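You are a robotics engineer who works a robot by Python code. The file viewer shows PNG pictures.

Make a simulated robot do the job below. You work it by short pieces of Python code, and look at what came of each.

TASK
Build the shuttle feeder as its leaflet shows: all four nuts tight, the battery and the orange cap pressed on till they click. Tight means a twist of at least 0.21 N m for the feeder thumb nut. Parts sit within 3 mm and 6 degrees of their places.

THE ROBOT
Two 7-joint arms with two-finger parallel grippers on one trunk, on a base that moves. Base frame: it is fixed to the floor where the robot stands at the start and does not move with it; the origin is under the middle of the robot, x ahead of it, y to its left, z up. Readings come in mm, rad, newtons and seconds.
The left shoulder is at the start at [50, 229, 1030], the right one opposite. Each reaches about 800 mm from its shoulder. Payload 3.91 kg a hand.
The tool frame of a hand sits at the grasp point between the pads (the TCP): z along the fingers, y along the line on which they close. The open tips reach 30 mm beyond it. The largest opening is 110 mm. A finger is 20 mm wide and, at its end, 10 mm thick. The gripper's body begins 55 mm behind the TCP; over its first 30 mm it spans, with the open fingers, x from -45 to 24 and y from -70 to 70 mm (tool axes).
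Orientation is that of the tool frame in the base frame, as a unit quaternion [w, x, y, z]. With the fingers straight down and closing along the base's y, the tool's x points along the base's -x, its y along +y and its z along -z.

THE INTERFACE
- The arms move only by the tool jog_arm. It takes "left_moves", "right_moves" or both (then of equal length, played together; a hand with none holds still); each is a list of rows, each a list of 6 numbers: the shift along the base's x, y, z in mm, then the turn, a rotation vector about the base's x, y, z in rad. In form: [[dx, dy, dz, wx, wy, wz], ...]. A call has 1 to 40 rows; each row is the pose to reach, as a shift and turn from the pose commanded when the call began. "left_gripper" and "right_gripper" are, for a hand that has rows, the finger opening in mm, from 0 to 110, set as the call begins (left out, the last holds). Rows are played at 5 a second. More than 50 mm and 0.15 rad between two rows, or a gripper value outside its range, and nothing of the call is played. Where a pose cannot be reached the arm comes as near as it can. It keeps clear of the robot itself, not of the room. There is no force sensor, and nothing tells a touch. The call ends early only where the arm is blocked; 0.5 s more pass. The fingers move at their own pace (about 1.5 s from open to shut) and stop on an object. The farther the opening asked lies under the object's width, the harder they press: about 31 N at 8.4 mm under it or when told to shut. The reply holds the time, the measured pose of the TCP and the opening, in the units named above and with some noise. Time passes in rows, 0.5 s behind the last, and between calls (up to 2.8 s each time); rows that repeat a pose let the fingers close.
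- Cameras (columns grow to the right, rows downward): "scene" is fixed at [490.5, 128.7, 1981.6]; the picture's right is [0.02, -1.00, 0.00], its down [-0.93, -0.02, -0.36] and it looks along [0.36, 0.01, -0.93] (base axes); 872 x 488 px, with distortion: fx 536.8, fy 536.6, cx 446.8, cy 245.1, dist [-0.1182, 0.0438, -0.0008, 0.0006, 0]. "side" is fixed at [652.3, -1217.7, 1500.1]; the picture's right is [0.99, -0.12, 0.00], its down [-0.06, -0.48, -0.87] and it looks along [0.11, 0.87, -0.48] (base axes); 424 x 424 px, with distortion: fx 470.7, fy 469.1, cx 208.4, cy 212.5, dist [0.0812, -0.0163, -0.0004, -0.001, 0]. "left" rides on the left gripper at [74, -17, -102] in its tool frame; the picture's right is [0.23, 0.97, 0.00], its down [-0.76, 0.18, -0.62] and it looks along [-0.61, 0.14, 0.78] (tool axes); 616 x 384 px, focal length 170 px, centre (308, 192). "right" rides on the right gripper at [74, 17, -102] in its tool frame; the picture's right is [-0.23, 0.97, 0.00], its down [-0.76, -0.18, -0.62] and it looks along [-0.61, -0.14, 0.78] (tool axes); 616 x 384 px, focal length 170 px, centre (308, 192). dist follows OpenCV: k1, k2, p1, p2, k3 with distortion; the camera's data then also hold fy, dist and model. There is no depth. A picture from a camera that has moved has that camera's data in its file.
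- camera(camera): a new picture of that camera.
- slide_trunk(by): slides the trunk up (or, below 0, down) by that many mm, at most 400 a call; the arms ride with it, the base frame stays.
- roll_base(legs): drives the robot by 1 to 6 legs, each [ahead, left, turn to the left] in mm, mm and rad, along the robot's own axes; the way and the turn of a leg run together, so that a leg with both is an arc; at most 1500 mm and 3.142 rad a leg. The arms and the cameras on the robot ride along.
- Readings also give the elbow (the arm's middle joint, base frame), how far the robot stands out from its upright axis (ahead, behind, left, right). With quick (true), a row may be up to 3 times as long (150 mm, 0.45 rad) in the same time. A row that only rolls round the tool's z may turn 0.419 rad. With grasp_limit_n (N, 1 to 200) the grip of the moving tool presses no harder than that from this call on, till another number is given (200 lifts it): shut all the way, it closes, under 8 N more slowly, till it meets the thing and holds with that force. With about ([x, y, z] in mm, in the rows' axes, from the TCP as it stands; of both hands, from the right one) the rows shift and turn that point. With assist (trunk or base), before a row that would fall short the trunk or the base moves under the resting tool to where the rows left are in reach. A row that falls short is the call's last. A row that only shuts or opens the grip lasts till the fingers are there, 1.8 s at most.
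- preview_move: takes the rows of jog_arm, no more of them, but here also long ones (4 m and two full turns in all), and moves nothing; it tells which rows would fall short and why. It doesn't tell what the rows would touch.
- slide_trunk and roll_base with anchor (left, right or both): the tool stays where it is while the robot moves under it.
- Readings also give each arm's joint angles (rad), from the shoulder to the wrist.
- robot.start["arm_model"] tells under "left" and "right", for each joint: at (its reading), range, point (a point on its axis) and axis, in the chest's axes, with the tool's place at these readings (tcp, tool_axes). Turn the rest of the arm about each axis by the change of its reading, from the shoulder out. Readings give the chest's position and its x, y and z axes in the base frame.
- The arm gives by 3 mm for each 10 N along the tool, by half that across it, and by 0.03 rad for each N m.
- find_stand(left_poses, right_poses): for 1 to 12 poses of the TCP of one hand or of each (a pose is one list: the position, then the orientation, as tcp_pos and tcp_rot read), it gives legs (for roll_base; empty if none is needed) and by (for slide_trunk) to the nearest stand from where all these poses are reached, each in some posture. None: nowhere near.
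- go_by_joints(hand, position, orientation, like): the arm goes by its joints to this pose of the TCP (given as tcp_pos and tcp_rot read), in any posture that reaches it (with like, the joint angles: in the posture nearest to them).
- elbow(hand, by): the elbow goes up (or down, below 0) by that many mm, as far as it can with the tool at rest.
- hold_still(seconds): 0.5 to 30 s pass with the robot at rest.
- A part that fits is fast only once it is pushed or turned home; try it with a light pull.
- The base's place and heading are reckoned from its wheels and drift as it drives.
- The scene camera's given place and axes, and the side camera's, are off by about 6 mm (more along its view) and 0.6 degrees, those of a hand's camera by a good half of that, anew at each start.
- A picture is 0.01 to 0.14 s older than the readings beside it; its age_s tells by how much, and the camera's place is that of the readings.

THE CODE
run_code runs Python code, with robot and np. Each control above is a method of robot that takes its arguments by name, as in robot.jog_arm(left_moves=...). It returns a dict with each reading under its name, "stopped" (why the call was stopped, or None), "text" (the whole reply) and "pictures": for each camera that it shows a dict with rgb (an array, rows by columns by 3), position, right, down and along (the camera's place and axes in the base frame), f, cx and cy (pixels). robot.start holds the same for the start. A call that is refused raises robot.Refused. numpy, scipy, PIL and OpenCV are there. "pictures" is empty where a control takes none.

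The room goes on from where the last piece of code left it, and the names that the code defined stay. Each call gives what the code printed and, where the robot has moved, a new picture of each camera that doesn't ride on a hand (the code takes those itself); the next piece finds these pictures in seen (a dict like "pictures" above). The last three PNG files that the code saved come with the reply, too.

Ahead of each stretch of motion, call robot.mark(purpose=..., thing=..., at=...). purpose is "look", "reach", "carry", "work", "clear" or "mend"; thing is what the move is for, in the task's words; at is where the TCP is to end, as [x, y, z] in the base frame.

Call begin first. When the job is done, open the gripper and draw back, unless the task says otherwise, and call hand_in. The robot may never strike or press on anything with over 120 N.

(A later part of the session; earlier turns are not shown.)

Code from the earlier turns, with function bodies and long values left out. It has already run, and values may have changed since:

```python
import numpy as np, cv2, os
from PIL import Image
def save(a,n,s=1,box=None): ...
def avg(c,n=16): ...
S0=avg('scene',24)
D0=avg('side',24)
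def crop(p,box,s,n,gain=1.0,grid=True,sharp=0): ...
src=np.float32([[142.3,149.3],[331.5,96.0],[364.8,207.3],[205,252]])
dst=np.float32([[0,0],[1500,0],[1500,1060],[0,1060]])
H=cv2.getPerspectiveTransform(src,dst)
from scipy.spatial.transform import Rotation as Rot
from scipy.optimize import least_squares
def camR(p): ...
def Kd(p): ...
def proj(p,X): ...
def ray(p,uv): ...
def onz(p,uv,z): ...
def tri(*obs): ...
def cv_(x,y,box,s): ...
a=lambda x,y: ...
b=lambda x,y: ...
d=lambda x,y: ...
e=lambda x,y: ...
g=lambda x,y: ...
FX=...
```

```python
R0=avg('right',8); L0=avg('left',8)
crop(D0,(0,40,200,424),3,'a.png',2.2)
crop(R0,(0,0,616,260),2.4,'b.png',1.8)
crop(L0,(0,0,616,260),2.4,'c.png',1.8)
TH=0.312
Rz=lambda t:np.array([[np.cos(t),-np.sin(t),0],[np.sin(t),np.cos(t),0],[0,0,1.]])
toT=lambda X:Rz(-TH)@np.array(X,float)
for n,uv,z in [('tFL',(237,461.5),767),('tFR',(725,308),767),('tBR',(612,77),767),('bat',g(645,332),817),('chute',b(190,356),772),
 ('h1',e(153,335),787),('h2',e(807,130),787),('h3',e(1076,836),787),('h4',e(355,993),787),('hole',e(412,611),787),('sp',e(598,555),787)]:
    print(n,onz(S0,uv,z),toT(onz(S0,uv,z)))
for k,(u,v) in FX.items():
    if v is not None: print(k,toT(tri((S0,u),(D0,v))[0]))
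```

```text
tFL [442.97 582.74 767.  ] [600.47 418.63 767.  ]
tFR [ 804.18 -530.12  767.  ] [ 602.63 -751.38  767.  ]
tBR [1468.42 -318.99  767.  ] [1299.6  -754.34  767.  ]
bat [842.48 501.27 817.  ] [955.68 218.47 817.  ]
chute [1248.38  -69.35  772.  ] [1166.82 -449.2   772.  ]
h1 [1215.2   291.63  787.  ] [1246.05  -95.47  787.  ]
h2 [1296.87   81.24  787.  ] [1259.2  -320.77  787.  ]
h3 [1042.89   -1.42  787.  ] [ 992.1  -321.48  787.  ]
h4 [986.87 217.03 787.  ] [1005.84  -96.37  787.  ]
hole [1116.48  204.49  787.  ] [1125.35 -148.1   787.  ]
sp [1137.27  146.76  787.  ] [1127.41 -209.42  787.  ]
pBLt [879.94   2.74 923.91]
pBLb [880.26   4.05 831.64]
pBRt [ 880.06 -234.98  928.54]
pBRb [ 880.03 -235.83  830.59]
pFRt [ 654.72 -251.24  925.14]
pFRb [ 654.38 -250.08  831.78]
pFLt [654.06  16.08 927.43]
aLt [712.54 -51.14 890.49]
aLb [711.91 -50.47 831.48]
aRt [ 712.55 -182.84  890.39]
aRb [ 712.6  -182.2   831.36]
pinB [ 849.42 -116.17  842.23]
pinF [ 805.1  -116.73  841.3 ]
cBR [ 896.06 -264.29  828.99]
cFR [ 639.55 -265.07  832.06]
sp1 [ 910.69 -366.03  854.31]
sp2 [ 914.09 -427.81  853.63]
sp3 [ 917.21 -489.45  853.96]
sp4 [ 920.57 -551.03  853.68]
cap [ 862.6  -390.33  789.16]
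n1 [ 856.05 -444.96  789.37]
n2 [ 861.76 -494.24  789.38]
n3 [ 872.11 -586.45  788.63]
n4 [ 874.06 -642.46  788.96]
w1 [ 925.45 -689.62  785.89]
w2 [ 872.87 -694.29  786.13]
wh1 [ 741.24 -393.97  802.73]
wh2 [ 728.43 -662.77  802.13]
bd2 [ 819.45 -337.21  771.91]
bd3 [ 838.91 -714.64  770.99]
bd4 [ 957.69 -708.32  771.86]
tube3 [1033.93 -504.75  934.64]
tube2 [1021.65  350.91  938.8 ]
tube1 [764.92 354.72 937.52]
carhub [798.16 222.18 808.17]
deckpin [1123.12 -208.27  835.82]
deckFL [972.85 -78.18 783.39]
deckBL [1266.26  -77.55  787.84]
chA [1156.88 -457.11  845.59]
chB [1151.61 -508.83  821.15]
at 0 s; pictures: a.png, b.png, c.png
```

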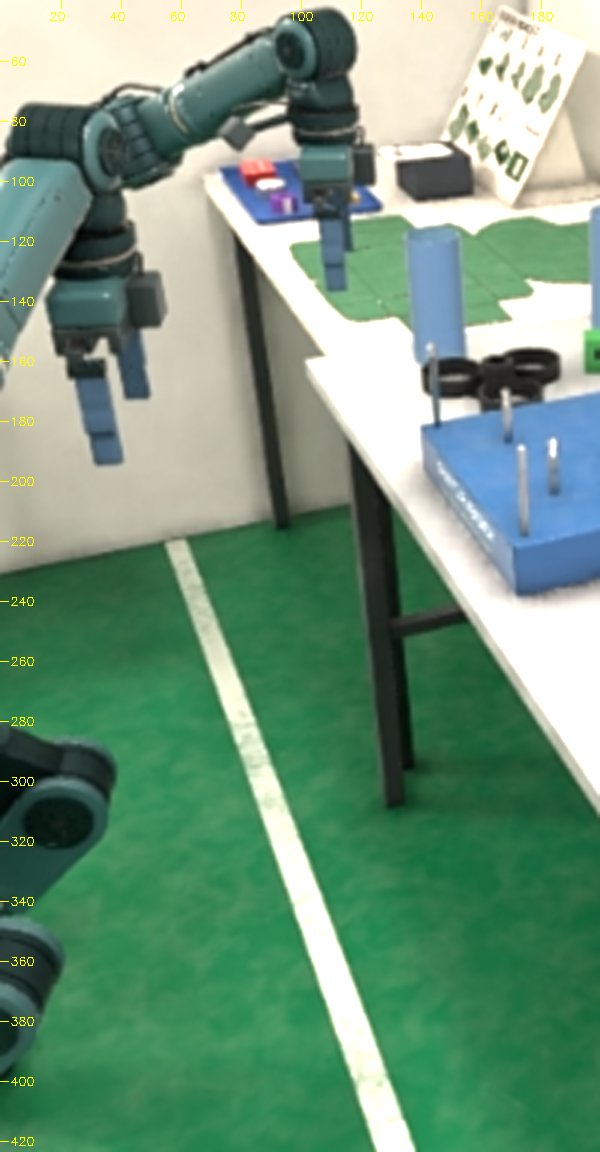

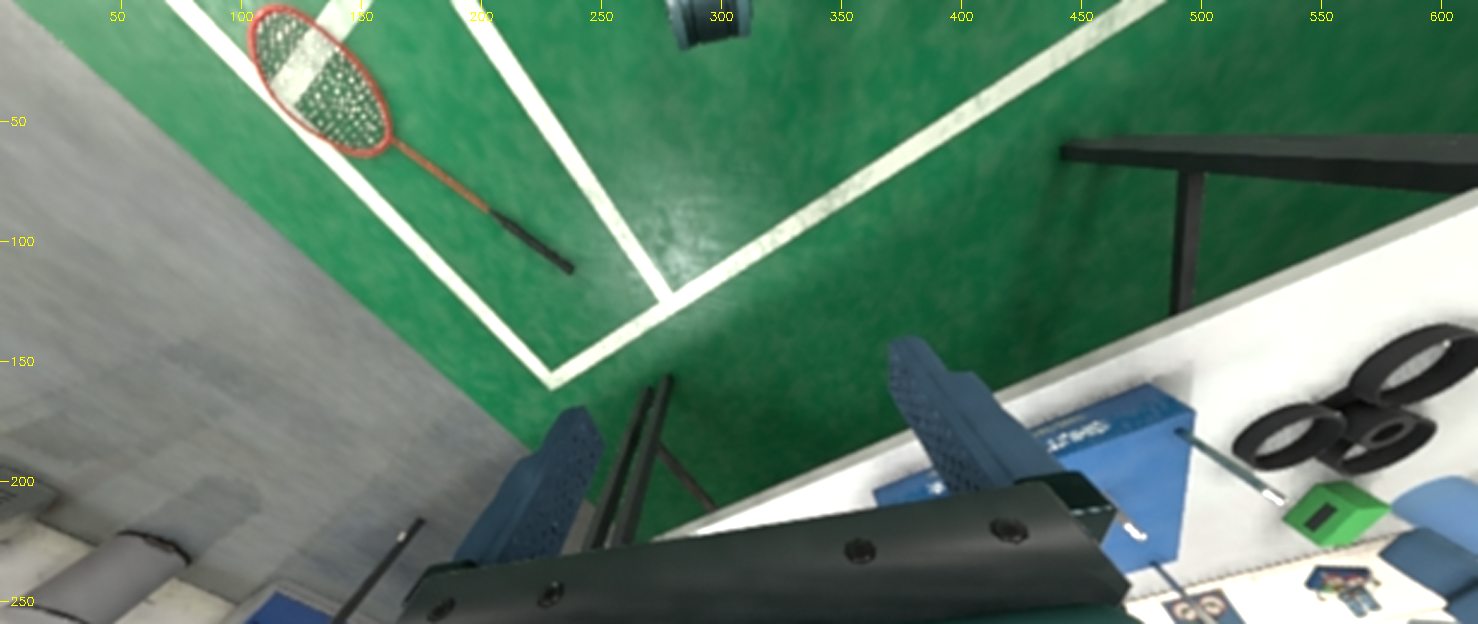

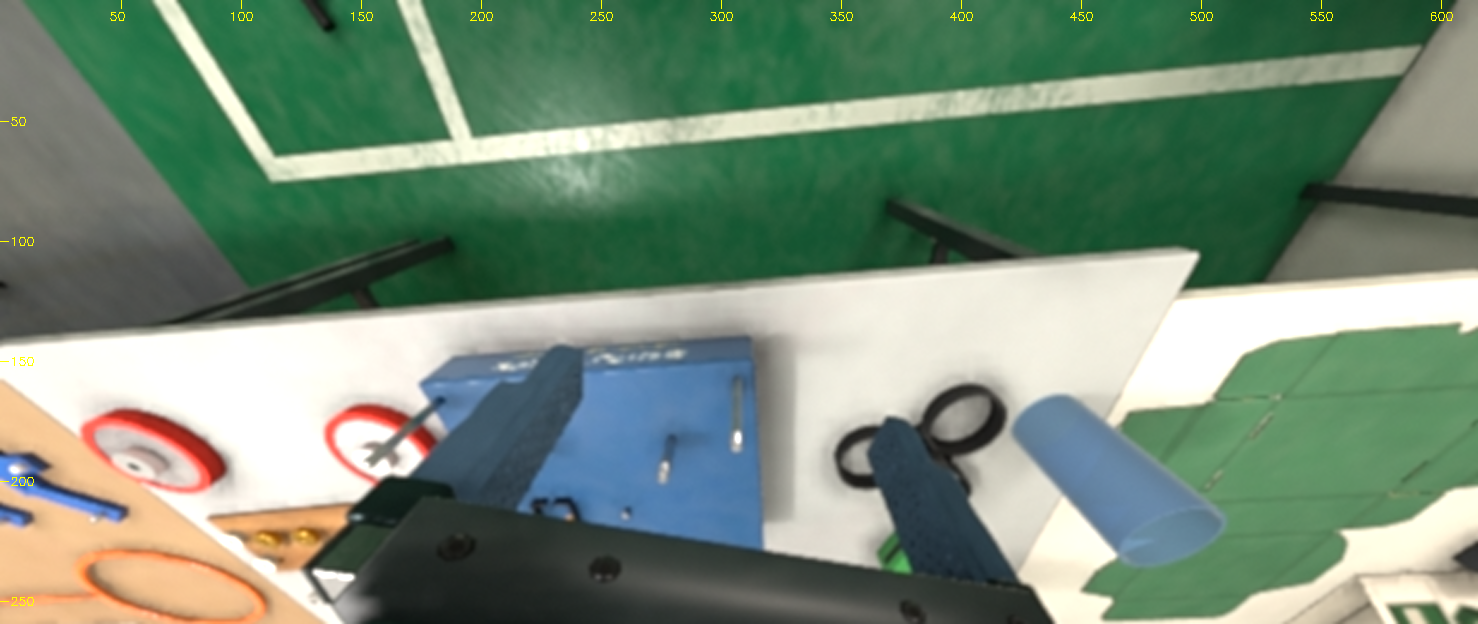

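```python
r=robot.camera(camera='left'); print(r.keys(), r['text'])
for c in ['left','right']:
    ps=[];als=[]
    for i in range(12):
        p=robot.camera(camera=c)['pictures'][c]; ps.append(p['position']); als.append(np.r_[p['along'],p['right']])
    print(c,np.mean(ps,0),np.std(ps,0),np.std(als,0)*1000); print(np.array(ps)[:4])
def ony(p,uv,y):
    v=ray(p,uv); return p['position']+v*(y-p['position'][1])/v[1]
print('knee',ony(D0,(38,297),0),ony(D0,(20,312),-70),ony(D0,(20,358),0),ony(D0,(0,283),0))
print('knee tri',tri((D0,(38,300)),(R0,(296,17))))
for n,uv in [('legL',(443,63)),('legR',(278,157))]: print(n,toT(onz(R0,uv,0)))
print('racket',toT(onz(R0,(237,112),10)),toT(onz(R0,(120,35),10)))
for n,uv in [('c1',b(156,373)),('c2',b(226,339))]: print(n,toT(onz(S0,uv,778)))
print(open('now.json').read()[:1500])
```

```text
dict_keys(['stopped', 'text', 'taken', 'pictures']) taken
left [ 459.2  184.6 1145.2] [0. 0. 0.] [0. 0. 0. 0. 0. 0.]
[[ 459.2  184.6 1145.2]
 [ 459.2  184.6 1145.2]
 [ 459.2  184.6 1145.2]
 [ 459.2  184.6 1145.2]]
right [ 312.2 -140.8 1144.1] [0. 0. 0.] [0. 0. 0. 0. 0. 0.]
[[ 312.2 -140.8 1144.1]
 [ 312.2 -140.8 1144.1]
 [ 312.2 -140.8 1144.1]
 [ 312.2 -140.8 1144.1]]
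knee [269.39   0.   555.86] [233.15 -70.   560.56] [174.28   0.   311.25] [171.82   0.   619.99]
knee tri (array([ 278.73, -143.64,  656.29]), [13.2, 21.5])
legL [649.48 375.89   0.  ]
legR [ 637.27 -718.93    0.  ]
racket [ 257.77 -745.95   10.  ] [-292.67 -979.16   10.  ]
c1 [1158.88 -426.49  778.  ]
c2 [1167.95 -468.91  778.  ]
{"scene": "pics/001_scene", "side": "pics/001_side"}
at 0 s; pictures: none, as the robot has not moved
```

```python
toB=lambda X:Rz(TH)@np.array(X,float)
tgt=toB([410,-160,0])-np.array([-1.2,2.7,0])
leg=Rz(-TH/2)@tgt/np.sinc(TH/2/np.pi)
print(leg)
robot.mark(purpose='reach',thing='battery',at=[float(v) for v in toB([944,42,1045])])
r=robot.roll_base(legs=[[float(leg[0]),float(leg[1]),TH-0.001]])
print(r['text'])
S1=avg('scene',12); D1=avg('side',12); L1=avg('left',8); R1=avg('right',8); rd1=r
crop(L1,(0,0,616,260),2.4,'a.png',1.4)
crop(R1,(0,0,616,260),2.4,'b.png',1.4)
crop(D1,(0,0,424,424),2.5,'c.png',1.6)
```

```text
[432.4  -97.61   0.  ]
time: 2.8
left_tcp_pos: [876.4, 338.8, 1045.6]
left_tcp_rot: [0.0, -0.167, 0.986, 0.0]
left_width: 110.1
left_joint angles: [1.827, 0.518, -1.311, 1.201, 1.649, -2.011, 0.73]
left_elbow: [620.3, 426.2, 1105.8]
right_tcp_pos: [853.3, -47.1, 1042.7]
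right_tcp_rot: [0.0, -0.167, 0.986, -0.001]
right_width: 109.9
right_joint angles: [1.817, 0.682, -1.196, 1.854, -1.21, 2.011, -1.854]
right_elbow: [847.6, -317.7, 1100.7]
trunk travel left (down, up): [-250.0, 253.0]
robot x, y, heading: [435.0, -28.5, 0.337]
stands out: [581.0, 295.0, 436.0, 478.0]
chest position: [437.9, -25.6, 1029.7]
chest axes: [[0.9445, 0.3285, 0.0004], [-0.3285, 0.9445, 0.0], [-0.0004, -0.0001, 1.0]]
at 3 s; pictures: scene, side, a.png, b.png, c.png
```

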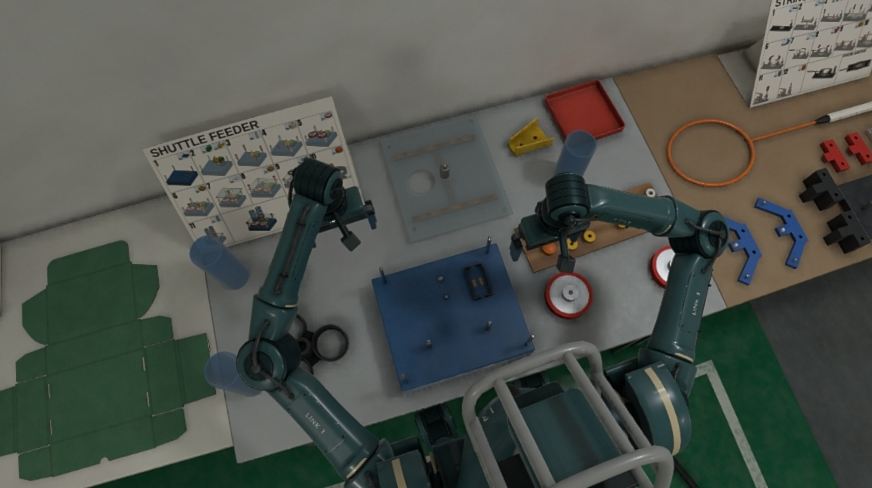

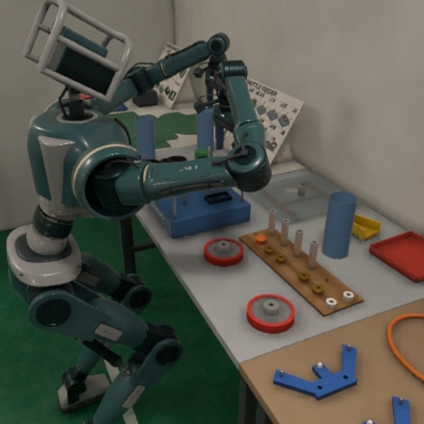

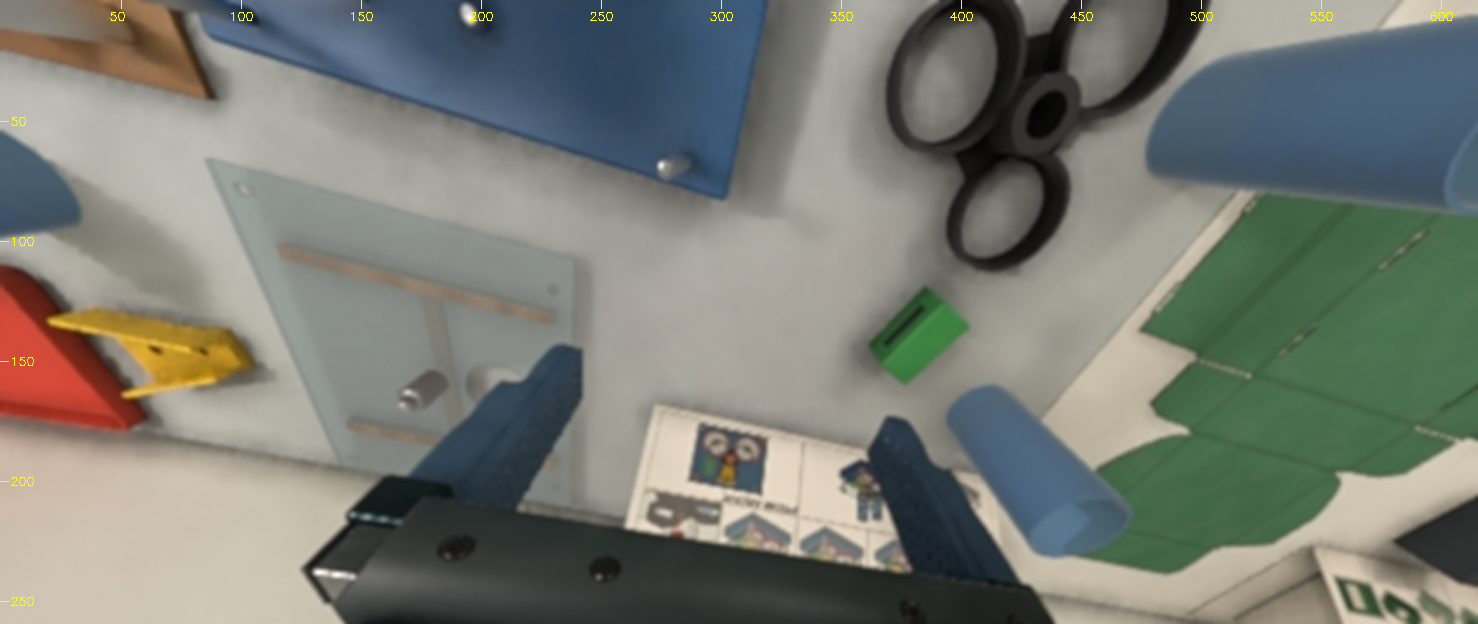

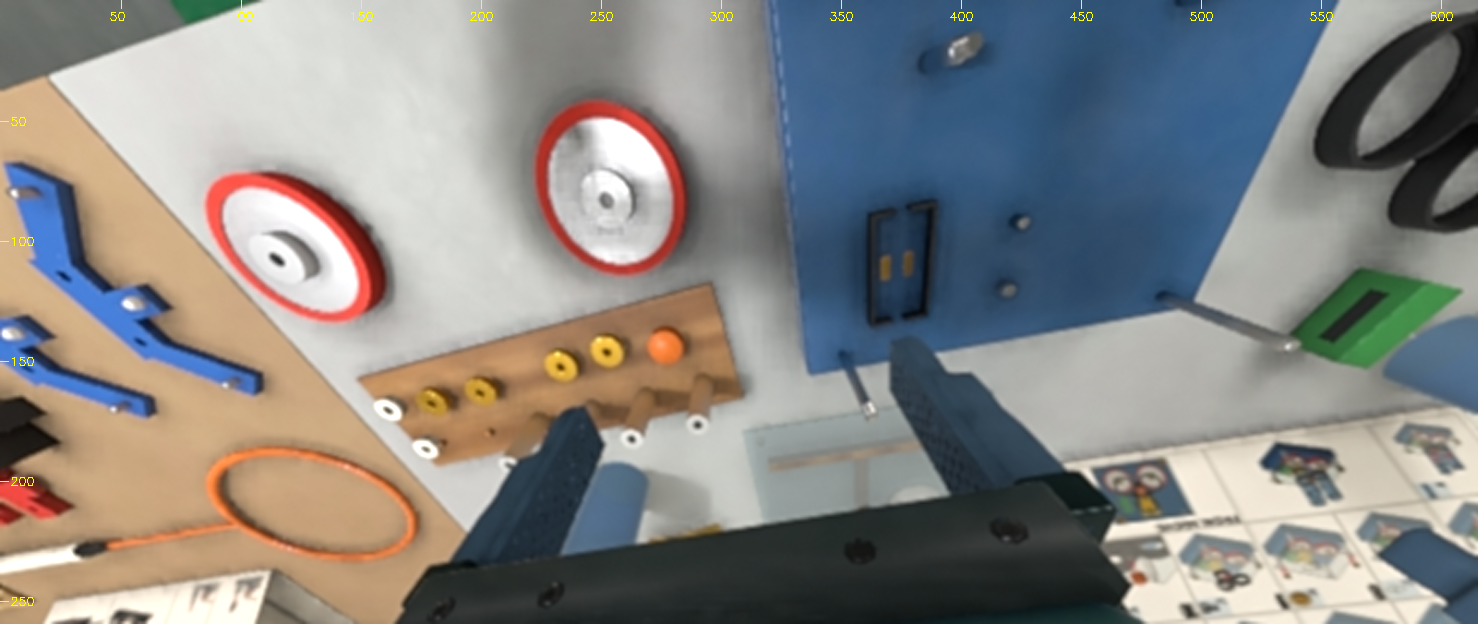

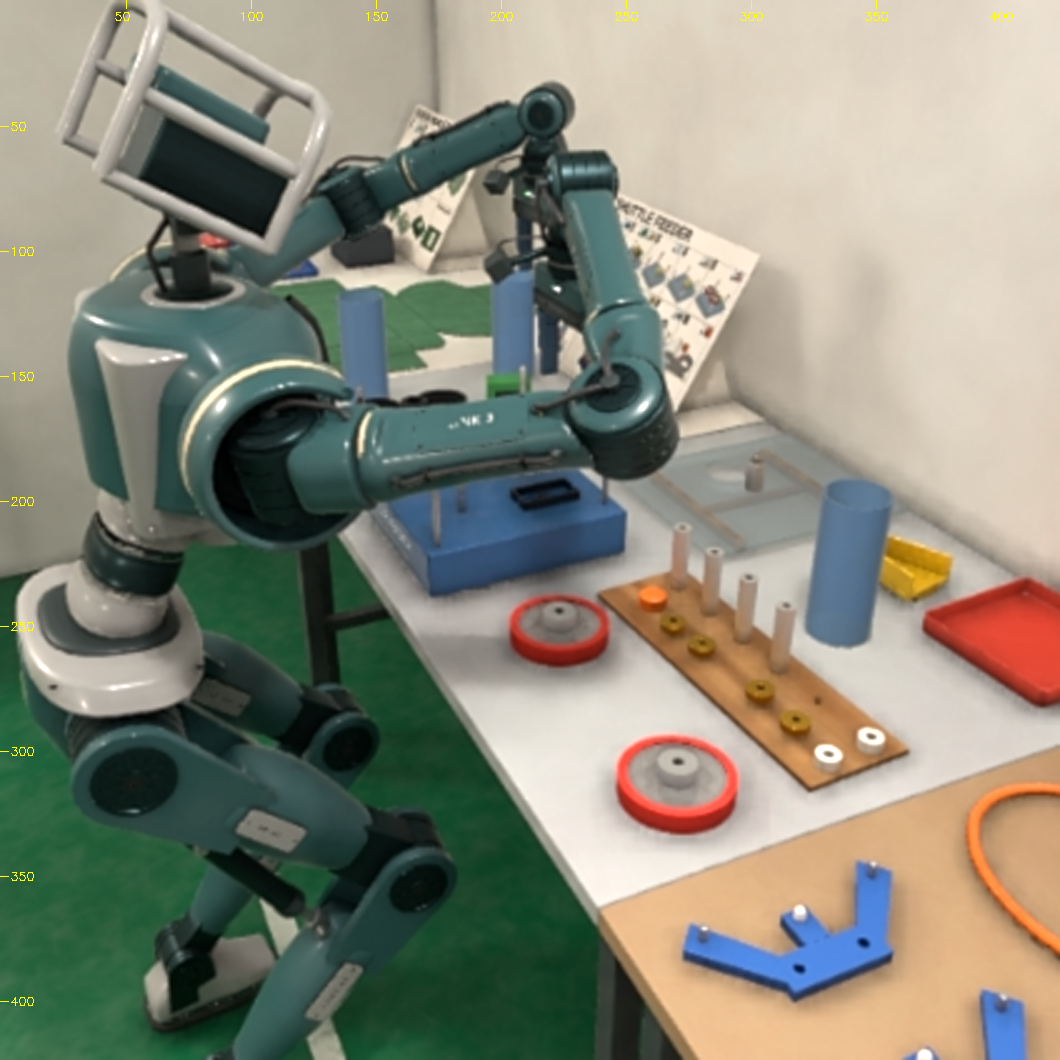

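```python
def qR(q): return Rot.from_quat([q[1],q[2],q[3],q[0]]).as_matrix()
for nm,p,rd,h in [('L0',L0,robot.start,'left'),('L1',L1,rd1,'left'),('R0',R0,robot.start,'right'),('R1',R1,rd1,'right')]:
    Rt=qR(rd[h+'_tcp_rot']); print(nm,Rt.T@(p['position']-np.array(rd[h+'_tcp_pos'])),np.round(camR(p)@Rt,4).tolist())
print(rd1['left_tcp_rot'],rd1['left_tcp_pos'],rd1['left_joint angles'],L1['right'].tolist())
def sheet(items,n,half=10,s=10,cols=6,gain=None):
    # items: (label,pic,uv,[extra uv list])
    tiles=[]
    for it in items:
        lab,p,uv=it[:3]
        src=(p['f32'] if 'f32' in p else p['rgb']).astype(np.float32)
        W=2*half*s
        M=np.float32([[1/s,0,uv[0]-(W-1)/2/s],[0,1/s,uv[1]-(W-1)/2/s]])
        t=cv2.warpAffine(src,M,(W,W),flags=cv2.INTER_CUBIC|cv2.WARP_INVERSE_MAP)
        gn=gain or min(3,240/max(np.percentile(t,99.5),1))
        t=np.clip(t*gn,0,255).astype(np.uint8).copy()
        c=W//2
        for dx,dy in [(1,0),(-1,0),(0,1),(0,-1)]: cv2.line(t,(c+dx*4,c+dy*4),(c+dx*12,c+dy*12),(255,0,255),1)
        if len(it)>3:
            for q in it[3]: cv2.circle(t,(int(round((q[0]-uv[0])*s+(W-1)/2)),int(round((q[1]-uv[1])*s+(W-1)/2))),1,(0,255,0),-1)
        cv2.putText(t,lab,(3,14),0,0.5,(255,255,0),1); t[-1]=0;t[:,-1]=0
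        tiles.append(t)
    while len(tiles)%cols: tiles.append(np.zeros_like(tiles[0]))
    Image.fromarray(np.vstack([np.hstack(tiles[i:i+cols]) for i in range(0,len(tiles),cols)])).save(n)
def blob(p,uv,r=3,sign=-1,ch=None):
    src=(p['f32'] if 'f32' in p else p['rgb']).astype(np.float32)
    gimg=src.mean(2) if ch is None else src@np.float32(ch)
    uv=np.array(uv,float); o=np.linspace(-r,r,41); X,Y=np.meshgrid(o,o); m=X**2+Y**2<=r*r
    for i in range(6):
        t=sign*cv2.remap(gimg,(X+uv[0]).astype(np.float32),(Y+uv[1]).astype(np.float32),cv2.INTER_CUBIC)
        hi=t[m].max(); lo=np.percentile(t[m],25); w=np.clip(t-(lo+.45*(hi-lo)),0,None)*m
        uv=uv+np.array([(w*X).sum(),(w*Y).sum()])/w.sum()
    return uv
h_=lambda x,y:cv_(x,y,(0,0),2.4)
PICS={'S0':S0,'D0':D0,'L0':L0,'R0':R0,'L1':L1,'R1':R1}
for k in ['L0','R0']: PICS[k]['stand']=0
for k in ['L1','R1']: PICS[k]['stand']=1
OBS=[]
for k in ['sp1','sp2','sp3','sp4','n1','n2','n3','n4','w1','w2','wh1','wh2']:
    OBS.append([k,'S0',blob(S0,FX[k][0],2.8)]); OBS.append([k,'D0',blob(D0,FX[k][1],2.2)])
for k,xy,r_ in [('wh1',(607,200),4),('wh2',(277,259),4),('n1',(607,351),3),('n2',(562,366),3),('n3',(482,390),3),('n4',(433,402),2.5),('w2',(388,409),2.5),('w1',(426,448),2.3),('sp1',(698,425),2.6),('sp2',(631,438),2.6)]:
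    OBS.append([k,'R1',blob(R1,h_(*xy),r_)])
OBS+=[['wh2','L0',blob(L0,h_(134,466),2.5)],['carhub','S0',blob(S0,FX['carhub'][0],7)],['carhub','L1',blob(L1,h_(1046,113),13)],['carhub','R0',blob(R0,h_(1385,433),8)],
['chH1','S0',blob(S0,b(156,373),2)],['chH2','S0',blob(S0,b(226,339),3)],['chH1','L1',blob(L1,h_(203,352),2)],['chH2','L1',blob(L1,h_(155,349),3)]]
n0=len(OBS)
OBS+=[['cBR','S0',a(819,201)],['cBR','D0',d(654,573)],['cBR','R1',h_(806,373)],['cBR','L1',h_(205,36)],
['cBL','S0',a(71,417)],['cBL','R1',h_(1189,305)],['cBL','L1',h_(726,197)],
['cFR','S0',a(1049,835)],['cFR','D0',d(258,657)],['cFR','L0',h_(418,384)],['cFR','R0',h_(873,492)],
['cFL','D0',d(101,461)],['cFL','L0',h_(753,360)],['cFL','R0',h_(1195,411)],['cFL','S1',(402.5,390)],
['bd1','S0',b(122,797)],['bd1','R1',h_(745,397)],['bd1','L1',h_(215,99)],['bd2','S0',b(219,1012)],['bd2','D0',d(595,738)],['bd2','R1',h_(709,283)],
['bd3','S0',b(909,765)],['bd3','D0',d(1021,1129)],['bd3','R1',h_(358,380)],['bd3','L0',h_(209,517)],
['pinF','S0',a(519,520)],['pinF','R1',h_(1023,221)],['pinF','L0',h_(626,514)],['pinF','D0',d(418,486)],['pinB','S0',a(483,409)],['pinB','R1',h_(1009,289)],['pinB','D0',d(480,472)],
['dk3','S0',e(1143,868)],['dk3','L1',h_(207,158)],['dk3','R1',h_(743,429)],['dk4','S0',e(327,1103)],['dk4','L1',h_(574,256)],['dk4','D0',d(617,495)],
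['tFL','S0',(237,461.5)],['tFL','L0',h_(1199,254)],['tFR','S0',(725,308)],['tFR','R1',h_(48,75)],['tFR','D1',cv_(598,910,(0,0),2.5)]]
PICS['S1']=S1;PICS['D1']=D1
sheet([(o[0]+' '+o[1],PICS[o[1]],o[2]) for o in OBS[:n0]],'a.png',half=8,s=10,cols=8)
sheet([(o[0]+' '+o[1],PICS[o[1]],o[2]) for o in OBS[n0:]],'b.png',half=8,s=10,cols=8)
```

```text
L0 [ 74.6 -17.2 -99.2] [[0.2302, 0.9731, 0.0005], [-0.7617, 0.1805, -0.6223], [-0.6056, 0.1429, 0.7828]]
L1 [ 73.8  -17.26 -99.9 ] [[0.2282, 0.9736, -0.0009], [-0.7619, 0.178, -0.6227], [-0.6061, 0.1428, 0.7824]]
R0 [  73.8    17.5  -102.37] [[-0.2269, 0.9739, 0.0023], [-0.762, -0.1761, -0.6232], [-0.6065, -0.1431, 0.7821]]
R1 [  72.29   16.74 -102.11] [[-0.2278, 0.9737, -0.0019], [-0.7629, -0.1797, -0.6211], [-0.6051, -0.14, 0.7838]]
[0.0, -0.167, 0.986, 0.0] [876.4, 338.8, 1045.6] [1.827, 0.518, -1.311, 1.201, 1.649, -2.011, 0.73] [-0.5361, 0.8442, 0.0009]
at 3 s; pictures: a.png, b.png
```

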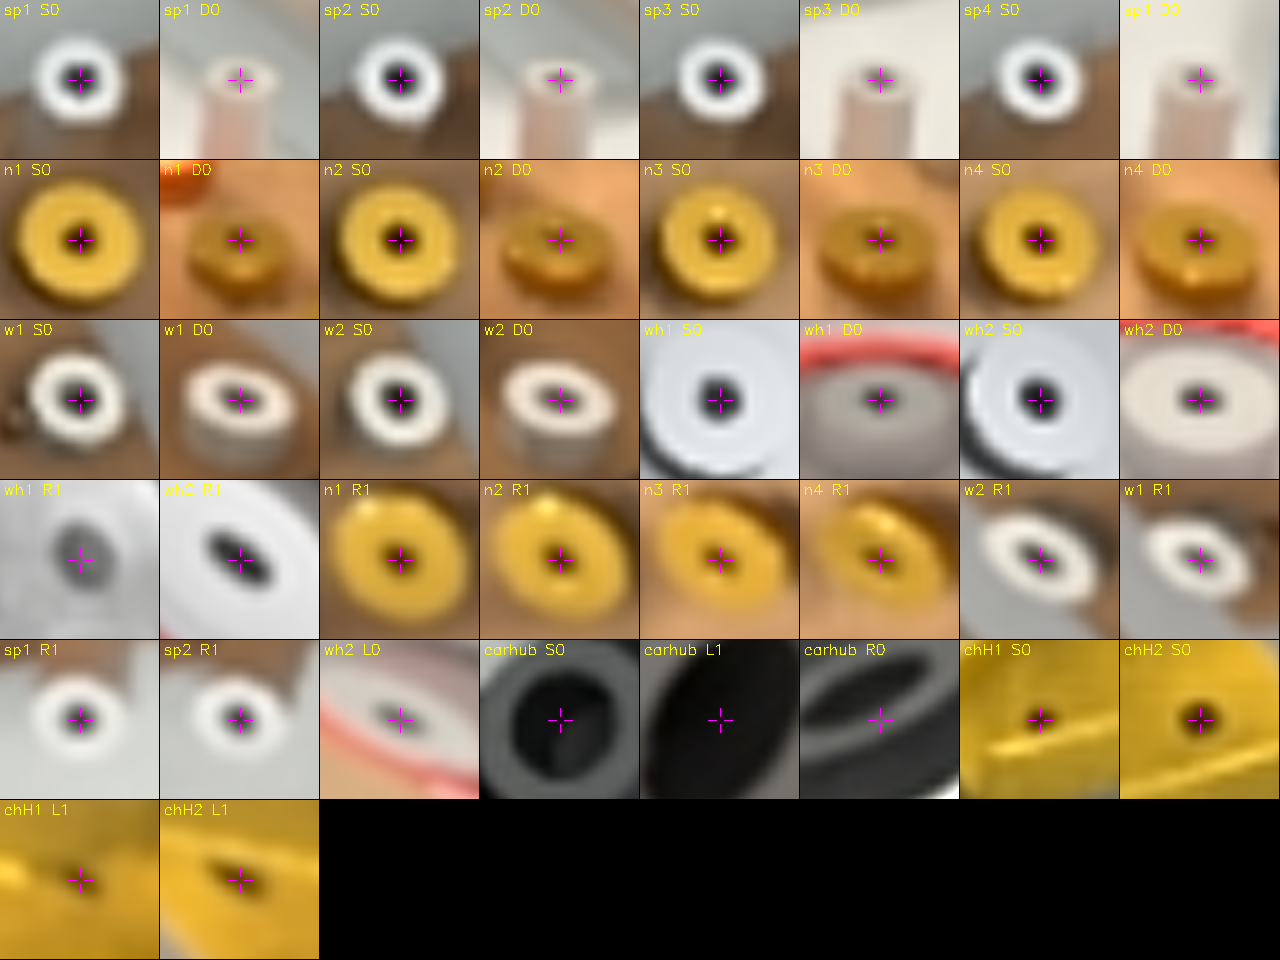

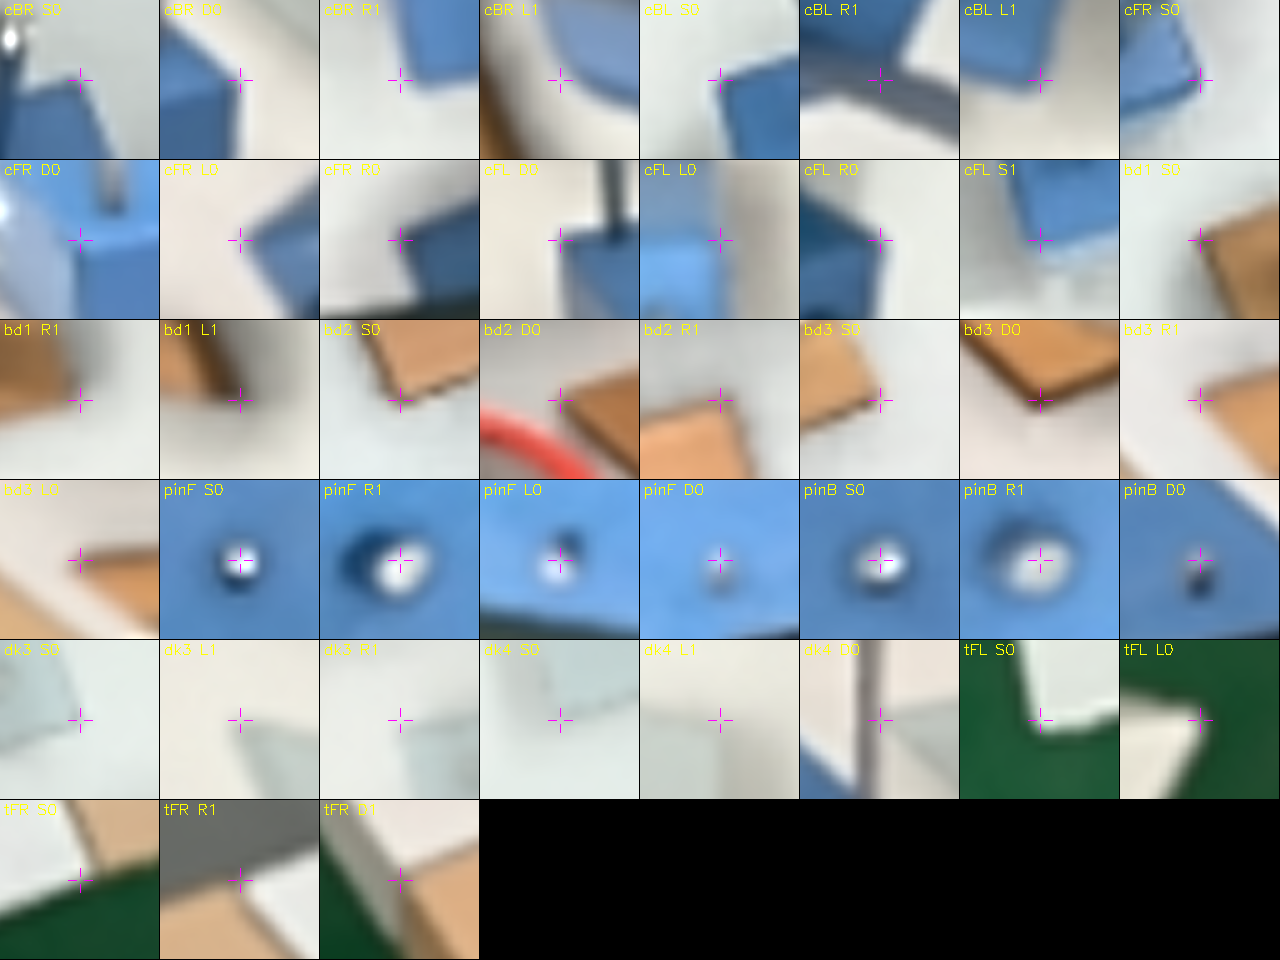

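```python
from scipy.sparse import lil_matrix
RT=Rz(-TH)
def inT(p,kind,stand=1):
    q=dict(p); q['kind']=kind; q['stand']=p.get('stand',stand)
    q['pos0']=RT@p['position']; q['R0']=camR(p)@RT.T
    q['position']=q['pos0']; q['right'],q['down'],q['along']=q['R0']; return q
PIC={k:inT(v,{'S':'scene','D':'side','L':'left','R':'right'}[k[0]]) for k,v in PICS.items()}
CAL={k:np.zeros(6) for k in ['scene','side','left','right']}; STAND={0:np.zeros(3),1:np.zeros(3)}; REF=1
def posed(p,cal=None,own=None,st=None):
    c=CAL[p['kind']] if cal is None else cal
    R=p['R0']; pos=p['pos0']+R.T@c[:3]; R=Rot.from_rotvec(c[3:]).as_matrix()@R
    if p['kind'] in('left','right'):
        o=p.get('own',np.zeros(6)) if own is None else own
        pos=pos+o[:3]; R=R@Rot.from_rotvec(o[3:]).as_matrix().T
        s=STAND[p['stand']] if st is None else st
        Q=Rz(s[2]); c0=np.array([405,-160,0.]); pos=Q@(pos-c0)+c0+np.r_[s[:2],0]; R=R@Q.T
    q=dict(p); q['position']=pos; q['right'],q['down'],q['along']=R; return q
OB=[]
for i,(k,pn,uv) in enumerate(OBS):
    if (k,pn) in [('carhub','R0'),('chH1','S0'),('cBL','R1'),('tFR','D1'),('cFR','L0'),('chH1','L1'),('tFL','L0'),('tFL','S0')]: continue
    sg=0.2 if i<n0 else 0.6
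    if k=='carhub' or k.startswith('ch') or (k,pn)==('wh2','L0'): sg=0.5
    OB.append([k,pn,np.array(uv,float),sg])
GROUPS=[['sp1','sp2','sp3','sp4'],['n1','n2','n3','n4'],['w1','w2'],['wh1','wh2'],['cBR','cBL','cFR','cFL'],['bd1','bd2','bd3'],['dk3','dk4'],['pinF','pinB']]
PT={}
def BA(verbose=True,extra=None):
    names=sorted({o[0] for o in OB}); pn=sorted({o[1] for o in OB if PIC[o[1]]['kind'] in('left','right')})
    for k in names:
        if k not in PT: PT[k]=tri(*[(posed(PIC[o[1]]),o[2]) for o in OB if o[0]==k])[0]
    cams=['scene','side','left','right']; sts=[s for s in STAND if s!=REF]
    x0=np.r_[np.concatenate([CAL[c] for c in cams]),np.concatenate([STAND[s] for s in sts]),np.concatenate([PIC[p].get('own',np.zeros(6)) for p in pn]),np.concatenate([PT[k] for k in names])]
    i1=24; i2=i1+3*len(sts); i3=i2+6*len(pn); idx={k:i for i,k in enumerate(names)}
    byp={}
    for o in OB: byp.setdefault(o[1],[]).append(o)
    byp={p:(np.array([idx[o[0]] for o in l]),np.array([o[2] for o in l]),np.array([o[3] for o in l])[:,None],l) for p,l in byp.items()}
    sc=np.r_[[10,10,14,.014,.014,.014]*2,[2.5,2.5,4,.006,.006,.006]*2,[15,15,.03]*len(sts),[.7,.7,.7,.0013,.0013,.0013]*len(pn)]
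    def f(x):
        X=x[i3:].reshape(-1,3); out=[]
        for p,(ii,uv,sg,l) in byp.items():
            P_=PIC[p]; ci=cams.index(P_['kind'])
            own=x[i2+6*pn.index(p):][:6] if p in pn else None
            st=x[i1+3*sts.index(P_['stand']):][:3] if P_['stand'] in sts else np.zeros(3)
            out.append(((proj(posed(P_,x[6*ci:6*ci+6],own,st),X[ii])-uv)/sg).ravel())
        out.append(x[:i3]/sc)
        for gq in GROUPS:
            z=np.array([X[idx[k],2] for k in gq if k in idx])
            if len(z)>1: out.append((z-z.mean())/0.15)
        if extra: out.append(np.array(extra({k:X[i] for k,i in idx.items()},x[:24].reshape(4,6)),float))
        return np.concatenate(out)
    s=least_squares(f,x0,x_scale=np.r_[sc,np.ones(3*len(names))*3],loss='soft_l1',f_scale=2,max_nfev=25)
    x=s.x; C=np.linalg.inv(s.jac.T@s.jac); sd=np.sqrt(np.diag(C))
    for i,c in enumerate(cams): CAL[c]=x[6*i:6*i+6]
    for i,c in enumerate(sts): STAND[c]=x[i1+3*i:i1+3*i+3]
    for i,p in enumerate(pn): PIC[p]['own']=x[i2+6*i:i2+6*i+6]
    for k,i in idx.items(): PT[k]=x[i3+3*i:i3+3*i+3]
    m=np.array([1,1,1,1e3,1e3,1e3])
    for i,c in enumerate(cams): print(c,CAL[c]*m,sd[6*i:6*i+6]*m)
    print('stand',{k:v*[1,1,1e3] for k,v in STAND.items()},'cost',round(s.cost,1),len(s.fun))
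    if verbose:
        for k,i in idx.items(): print(k,PT[k],sd[i3+3*i:i3+3*i+3])
        print({p:np.round(PIC[p]['own']*m,1).tolist() for p in pn[-6:]})
    for o in OB:
        e_=proj(posed(PIC[o[1]]),PT[o[0]])[0]-o[2]
        if np.abs(e_).max()>2.5*o[3]: print('  res',o[0],o[1],e_)
BA()
```

```text
scene [-6.18 -1.7   5.59  4.33 -5.26 -5.82] [5.25 5.57 6.49 4.77 4.24 3.58]
side [ 0.77  5.29  2.34 -0.41 -2.34  1.56] [5.8  5.93 9.7  3.6  3.86 4.51]
left [-0.61 -0.33 -1.71  2.56  4.77  0.64] [2.19 2.13 3.17 4.42 4.41 3.59]
right [ 0.94  0.57 -2.53  7.65 -2.87  3.33] [2.13 2.03 2.99 4.39 3.07 3.24]
stand {0: array([3.08, 1.05, 1.66]), 1: array([0., 0., 0.])} cost 62.2 228
bd1 [ 937.49 -329.92  765.21] [3.19 2.62 4.35]
bd2 [ 819.86 -338.25  765.21] [2.85 2.56 4.35]
bd3 [ 838.08 -716.16  765.21] [3.43 4.6  4.35]
cBL [897.83  31.35 822.21] [2.93 2.61 3.96]
cBR [ 896.37 -266.22  822.21] [2.88 2.37 3.96]
cFL [642.69  31.76 822.23] [2.9  2.89 3.96]
cFR [ 639.68 -265.41  822.2 ] [2.87 2.61 3.96]
carhub [804.07 223.78 794.86] [2.99 3.82 5.62]
chH2 [1159.28 -468.3   777.21] [4.81 4.06 5.23]
dk3 [ 972.74 -338.63  778.6 ] [3.35 2.79 4.49]
dk4 [973.51 -80.24 778.6 ] [3.3  2.39 4.49]
n1 [ 855.87 -445.85  783.17] [2.88 2.88 4.2 ]
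n2 [ 861.37 -495.74  783.13] [2.96 3.14 4.2 ]
n3 [ 870.98 -588.21  783.16] [3.13 3.69 4.2 ]
n4 [ 872.3  -644.45  783.17] [3.23 4.05 4.2 ]
pinB [ 850.61 -116.12  835.37] [2.79 2.29 3.96]
pinF [ 806.06 -116.17  835.36] [2.67 2.22 3.96]
sp1 [ 911.35 -367.24  848.01] [2.9  2.53 3.89]
sp2 [ 914.25 -429.24  848.  ] [2.96 2.81 3.89]
sp3 [ 916.85 -491.03  848.01] [3.06 3.15 3.89]
sp4 [ 919.79 -553.05  848.01] [3.16 3.5  3.89]
tFR [ 597.4  -750.76  760.96] [3.64 5.4  4.98]
w1 [ 923.79 -692.13  780.5 ] [3.46 4.37 4.26]
w2 [ 871.26 -696.57  780.5 ] [3.33 4.38 4.26]
wh1 [ 741.74 -394.54  796.19] [2.67 2.59 4.06]
wh2 [ 726.84 -664.19  796.19] [3.11 4.15 4.06]
{'L0': [-0.3, -0.2, -0.0, -0.2, 0.2, -0.6], 'L1': [0.2, 0.2, 0.1, 0.1, -0.3, 0.5], 'R0': [0.3, 0.2, 0.2, -0.2, -0.6, 0.5], 'R1': [-0.2, -0.2, -0.1, -0.0, 0.3, -0.3]}
  res cFR R0 [ 3.34 11.65]
at 3 s; pictures: none, as the robot has not moved
```

```python
def mosaic(ims,n,cols=2):
    H=max(i.shape[0] for i in ims); W=max(i.shape[1] for i in ims)
    t=[np.pad(i,((0,H-i.shape[0]),(0,W-i.shape[1]),(0,0))) for i in ims]
    while len(t)%cols: t.append(np.zeros_like(t[0]))
    Image.fromarray(np.vstack([np.hstack(t[i:i+cols]) for i in range(0,len(t),cols)])).save(n)
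mosaic([crop(L1,(352,110,412,170),10,None,1.8,sharp=.6),crop(R1,(530,100,616,160),8,None,1.8,sharp=.6),crop(R1,(345,75,405,140),10,None,2,sharp=.6),crop(R0,(525,185,590,235),10,None,1.8,sharp=.6)],'a.png')
mosaic([crop(S0,(265,255,310,310),12,None,2,sharp=.6),crop(D0,(185,140,225,175),14,None,1.6,sharp=.6),crop(S0,(455,255,500,305),12,None,2,sharp=.6),crop(D0,(195,180,240,210),14,None,1.6,sharp=.6)],'b.png')
mosaic([crop(S0,(498,110,560,162),12,None,1.6,sharp=.6),crop(L1,(15,120,115,175),8,None,1.3,sharp=.6),crop(D0,(345,205,390,245),14,None,1.3,sharp=.6),crop(L1,(255,165,345,235),8,None,1.3,sharp=.8)[::-1,::-1]],'c.png')
```

```text
at 3 s; pictures: a.png, b.png, c.png
```

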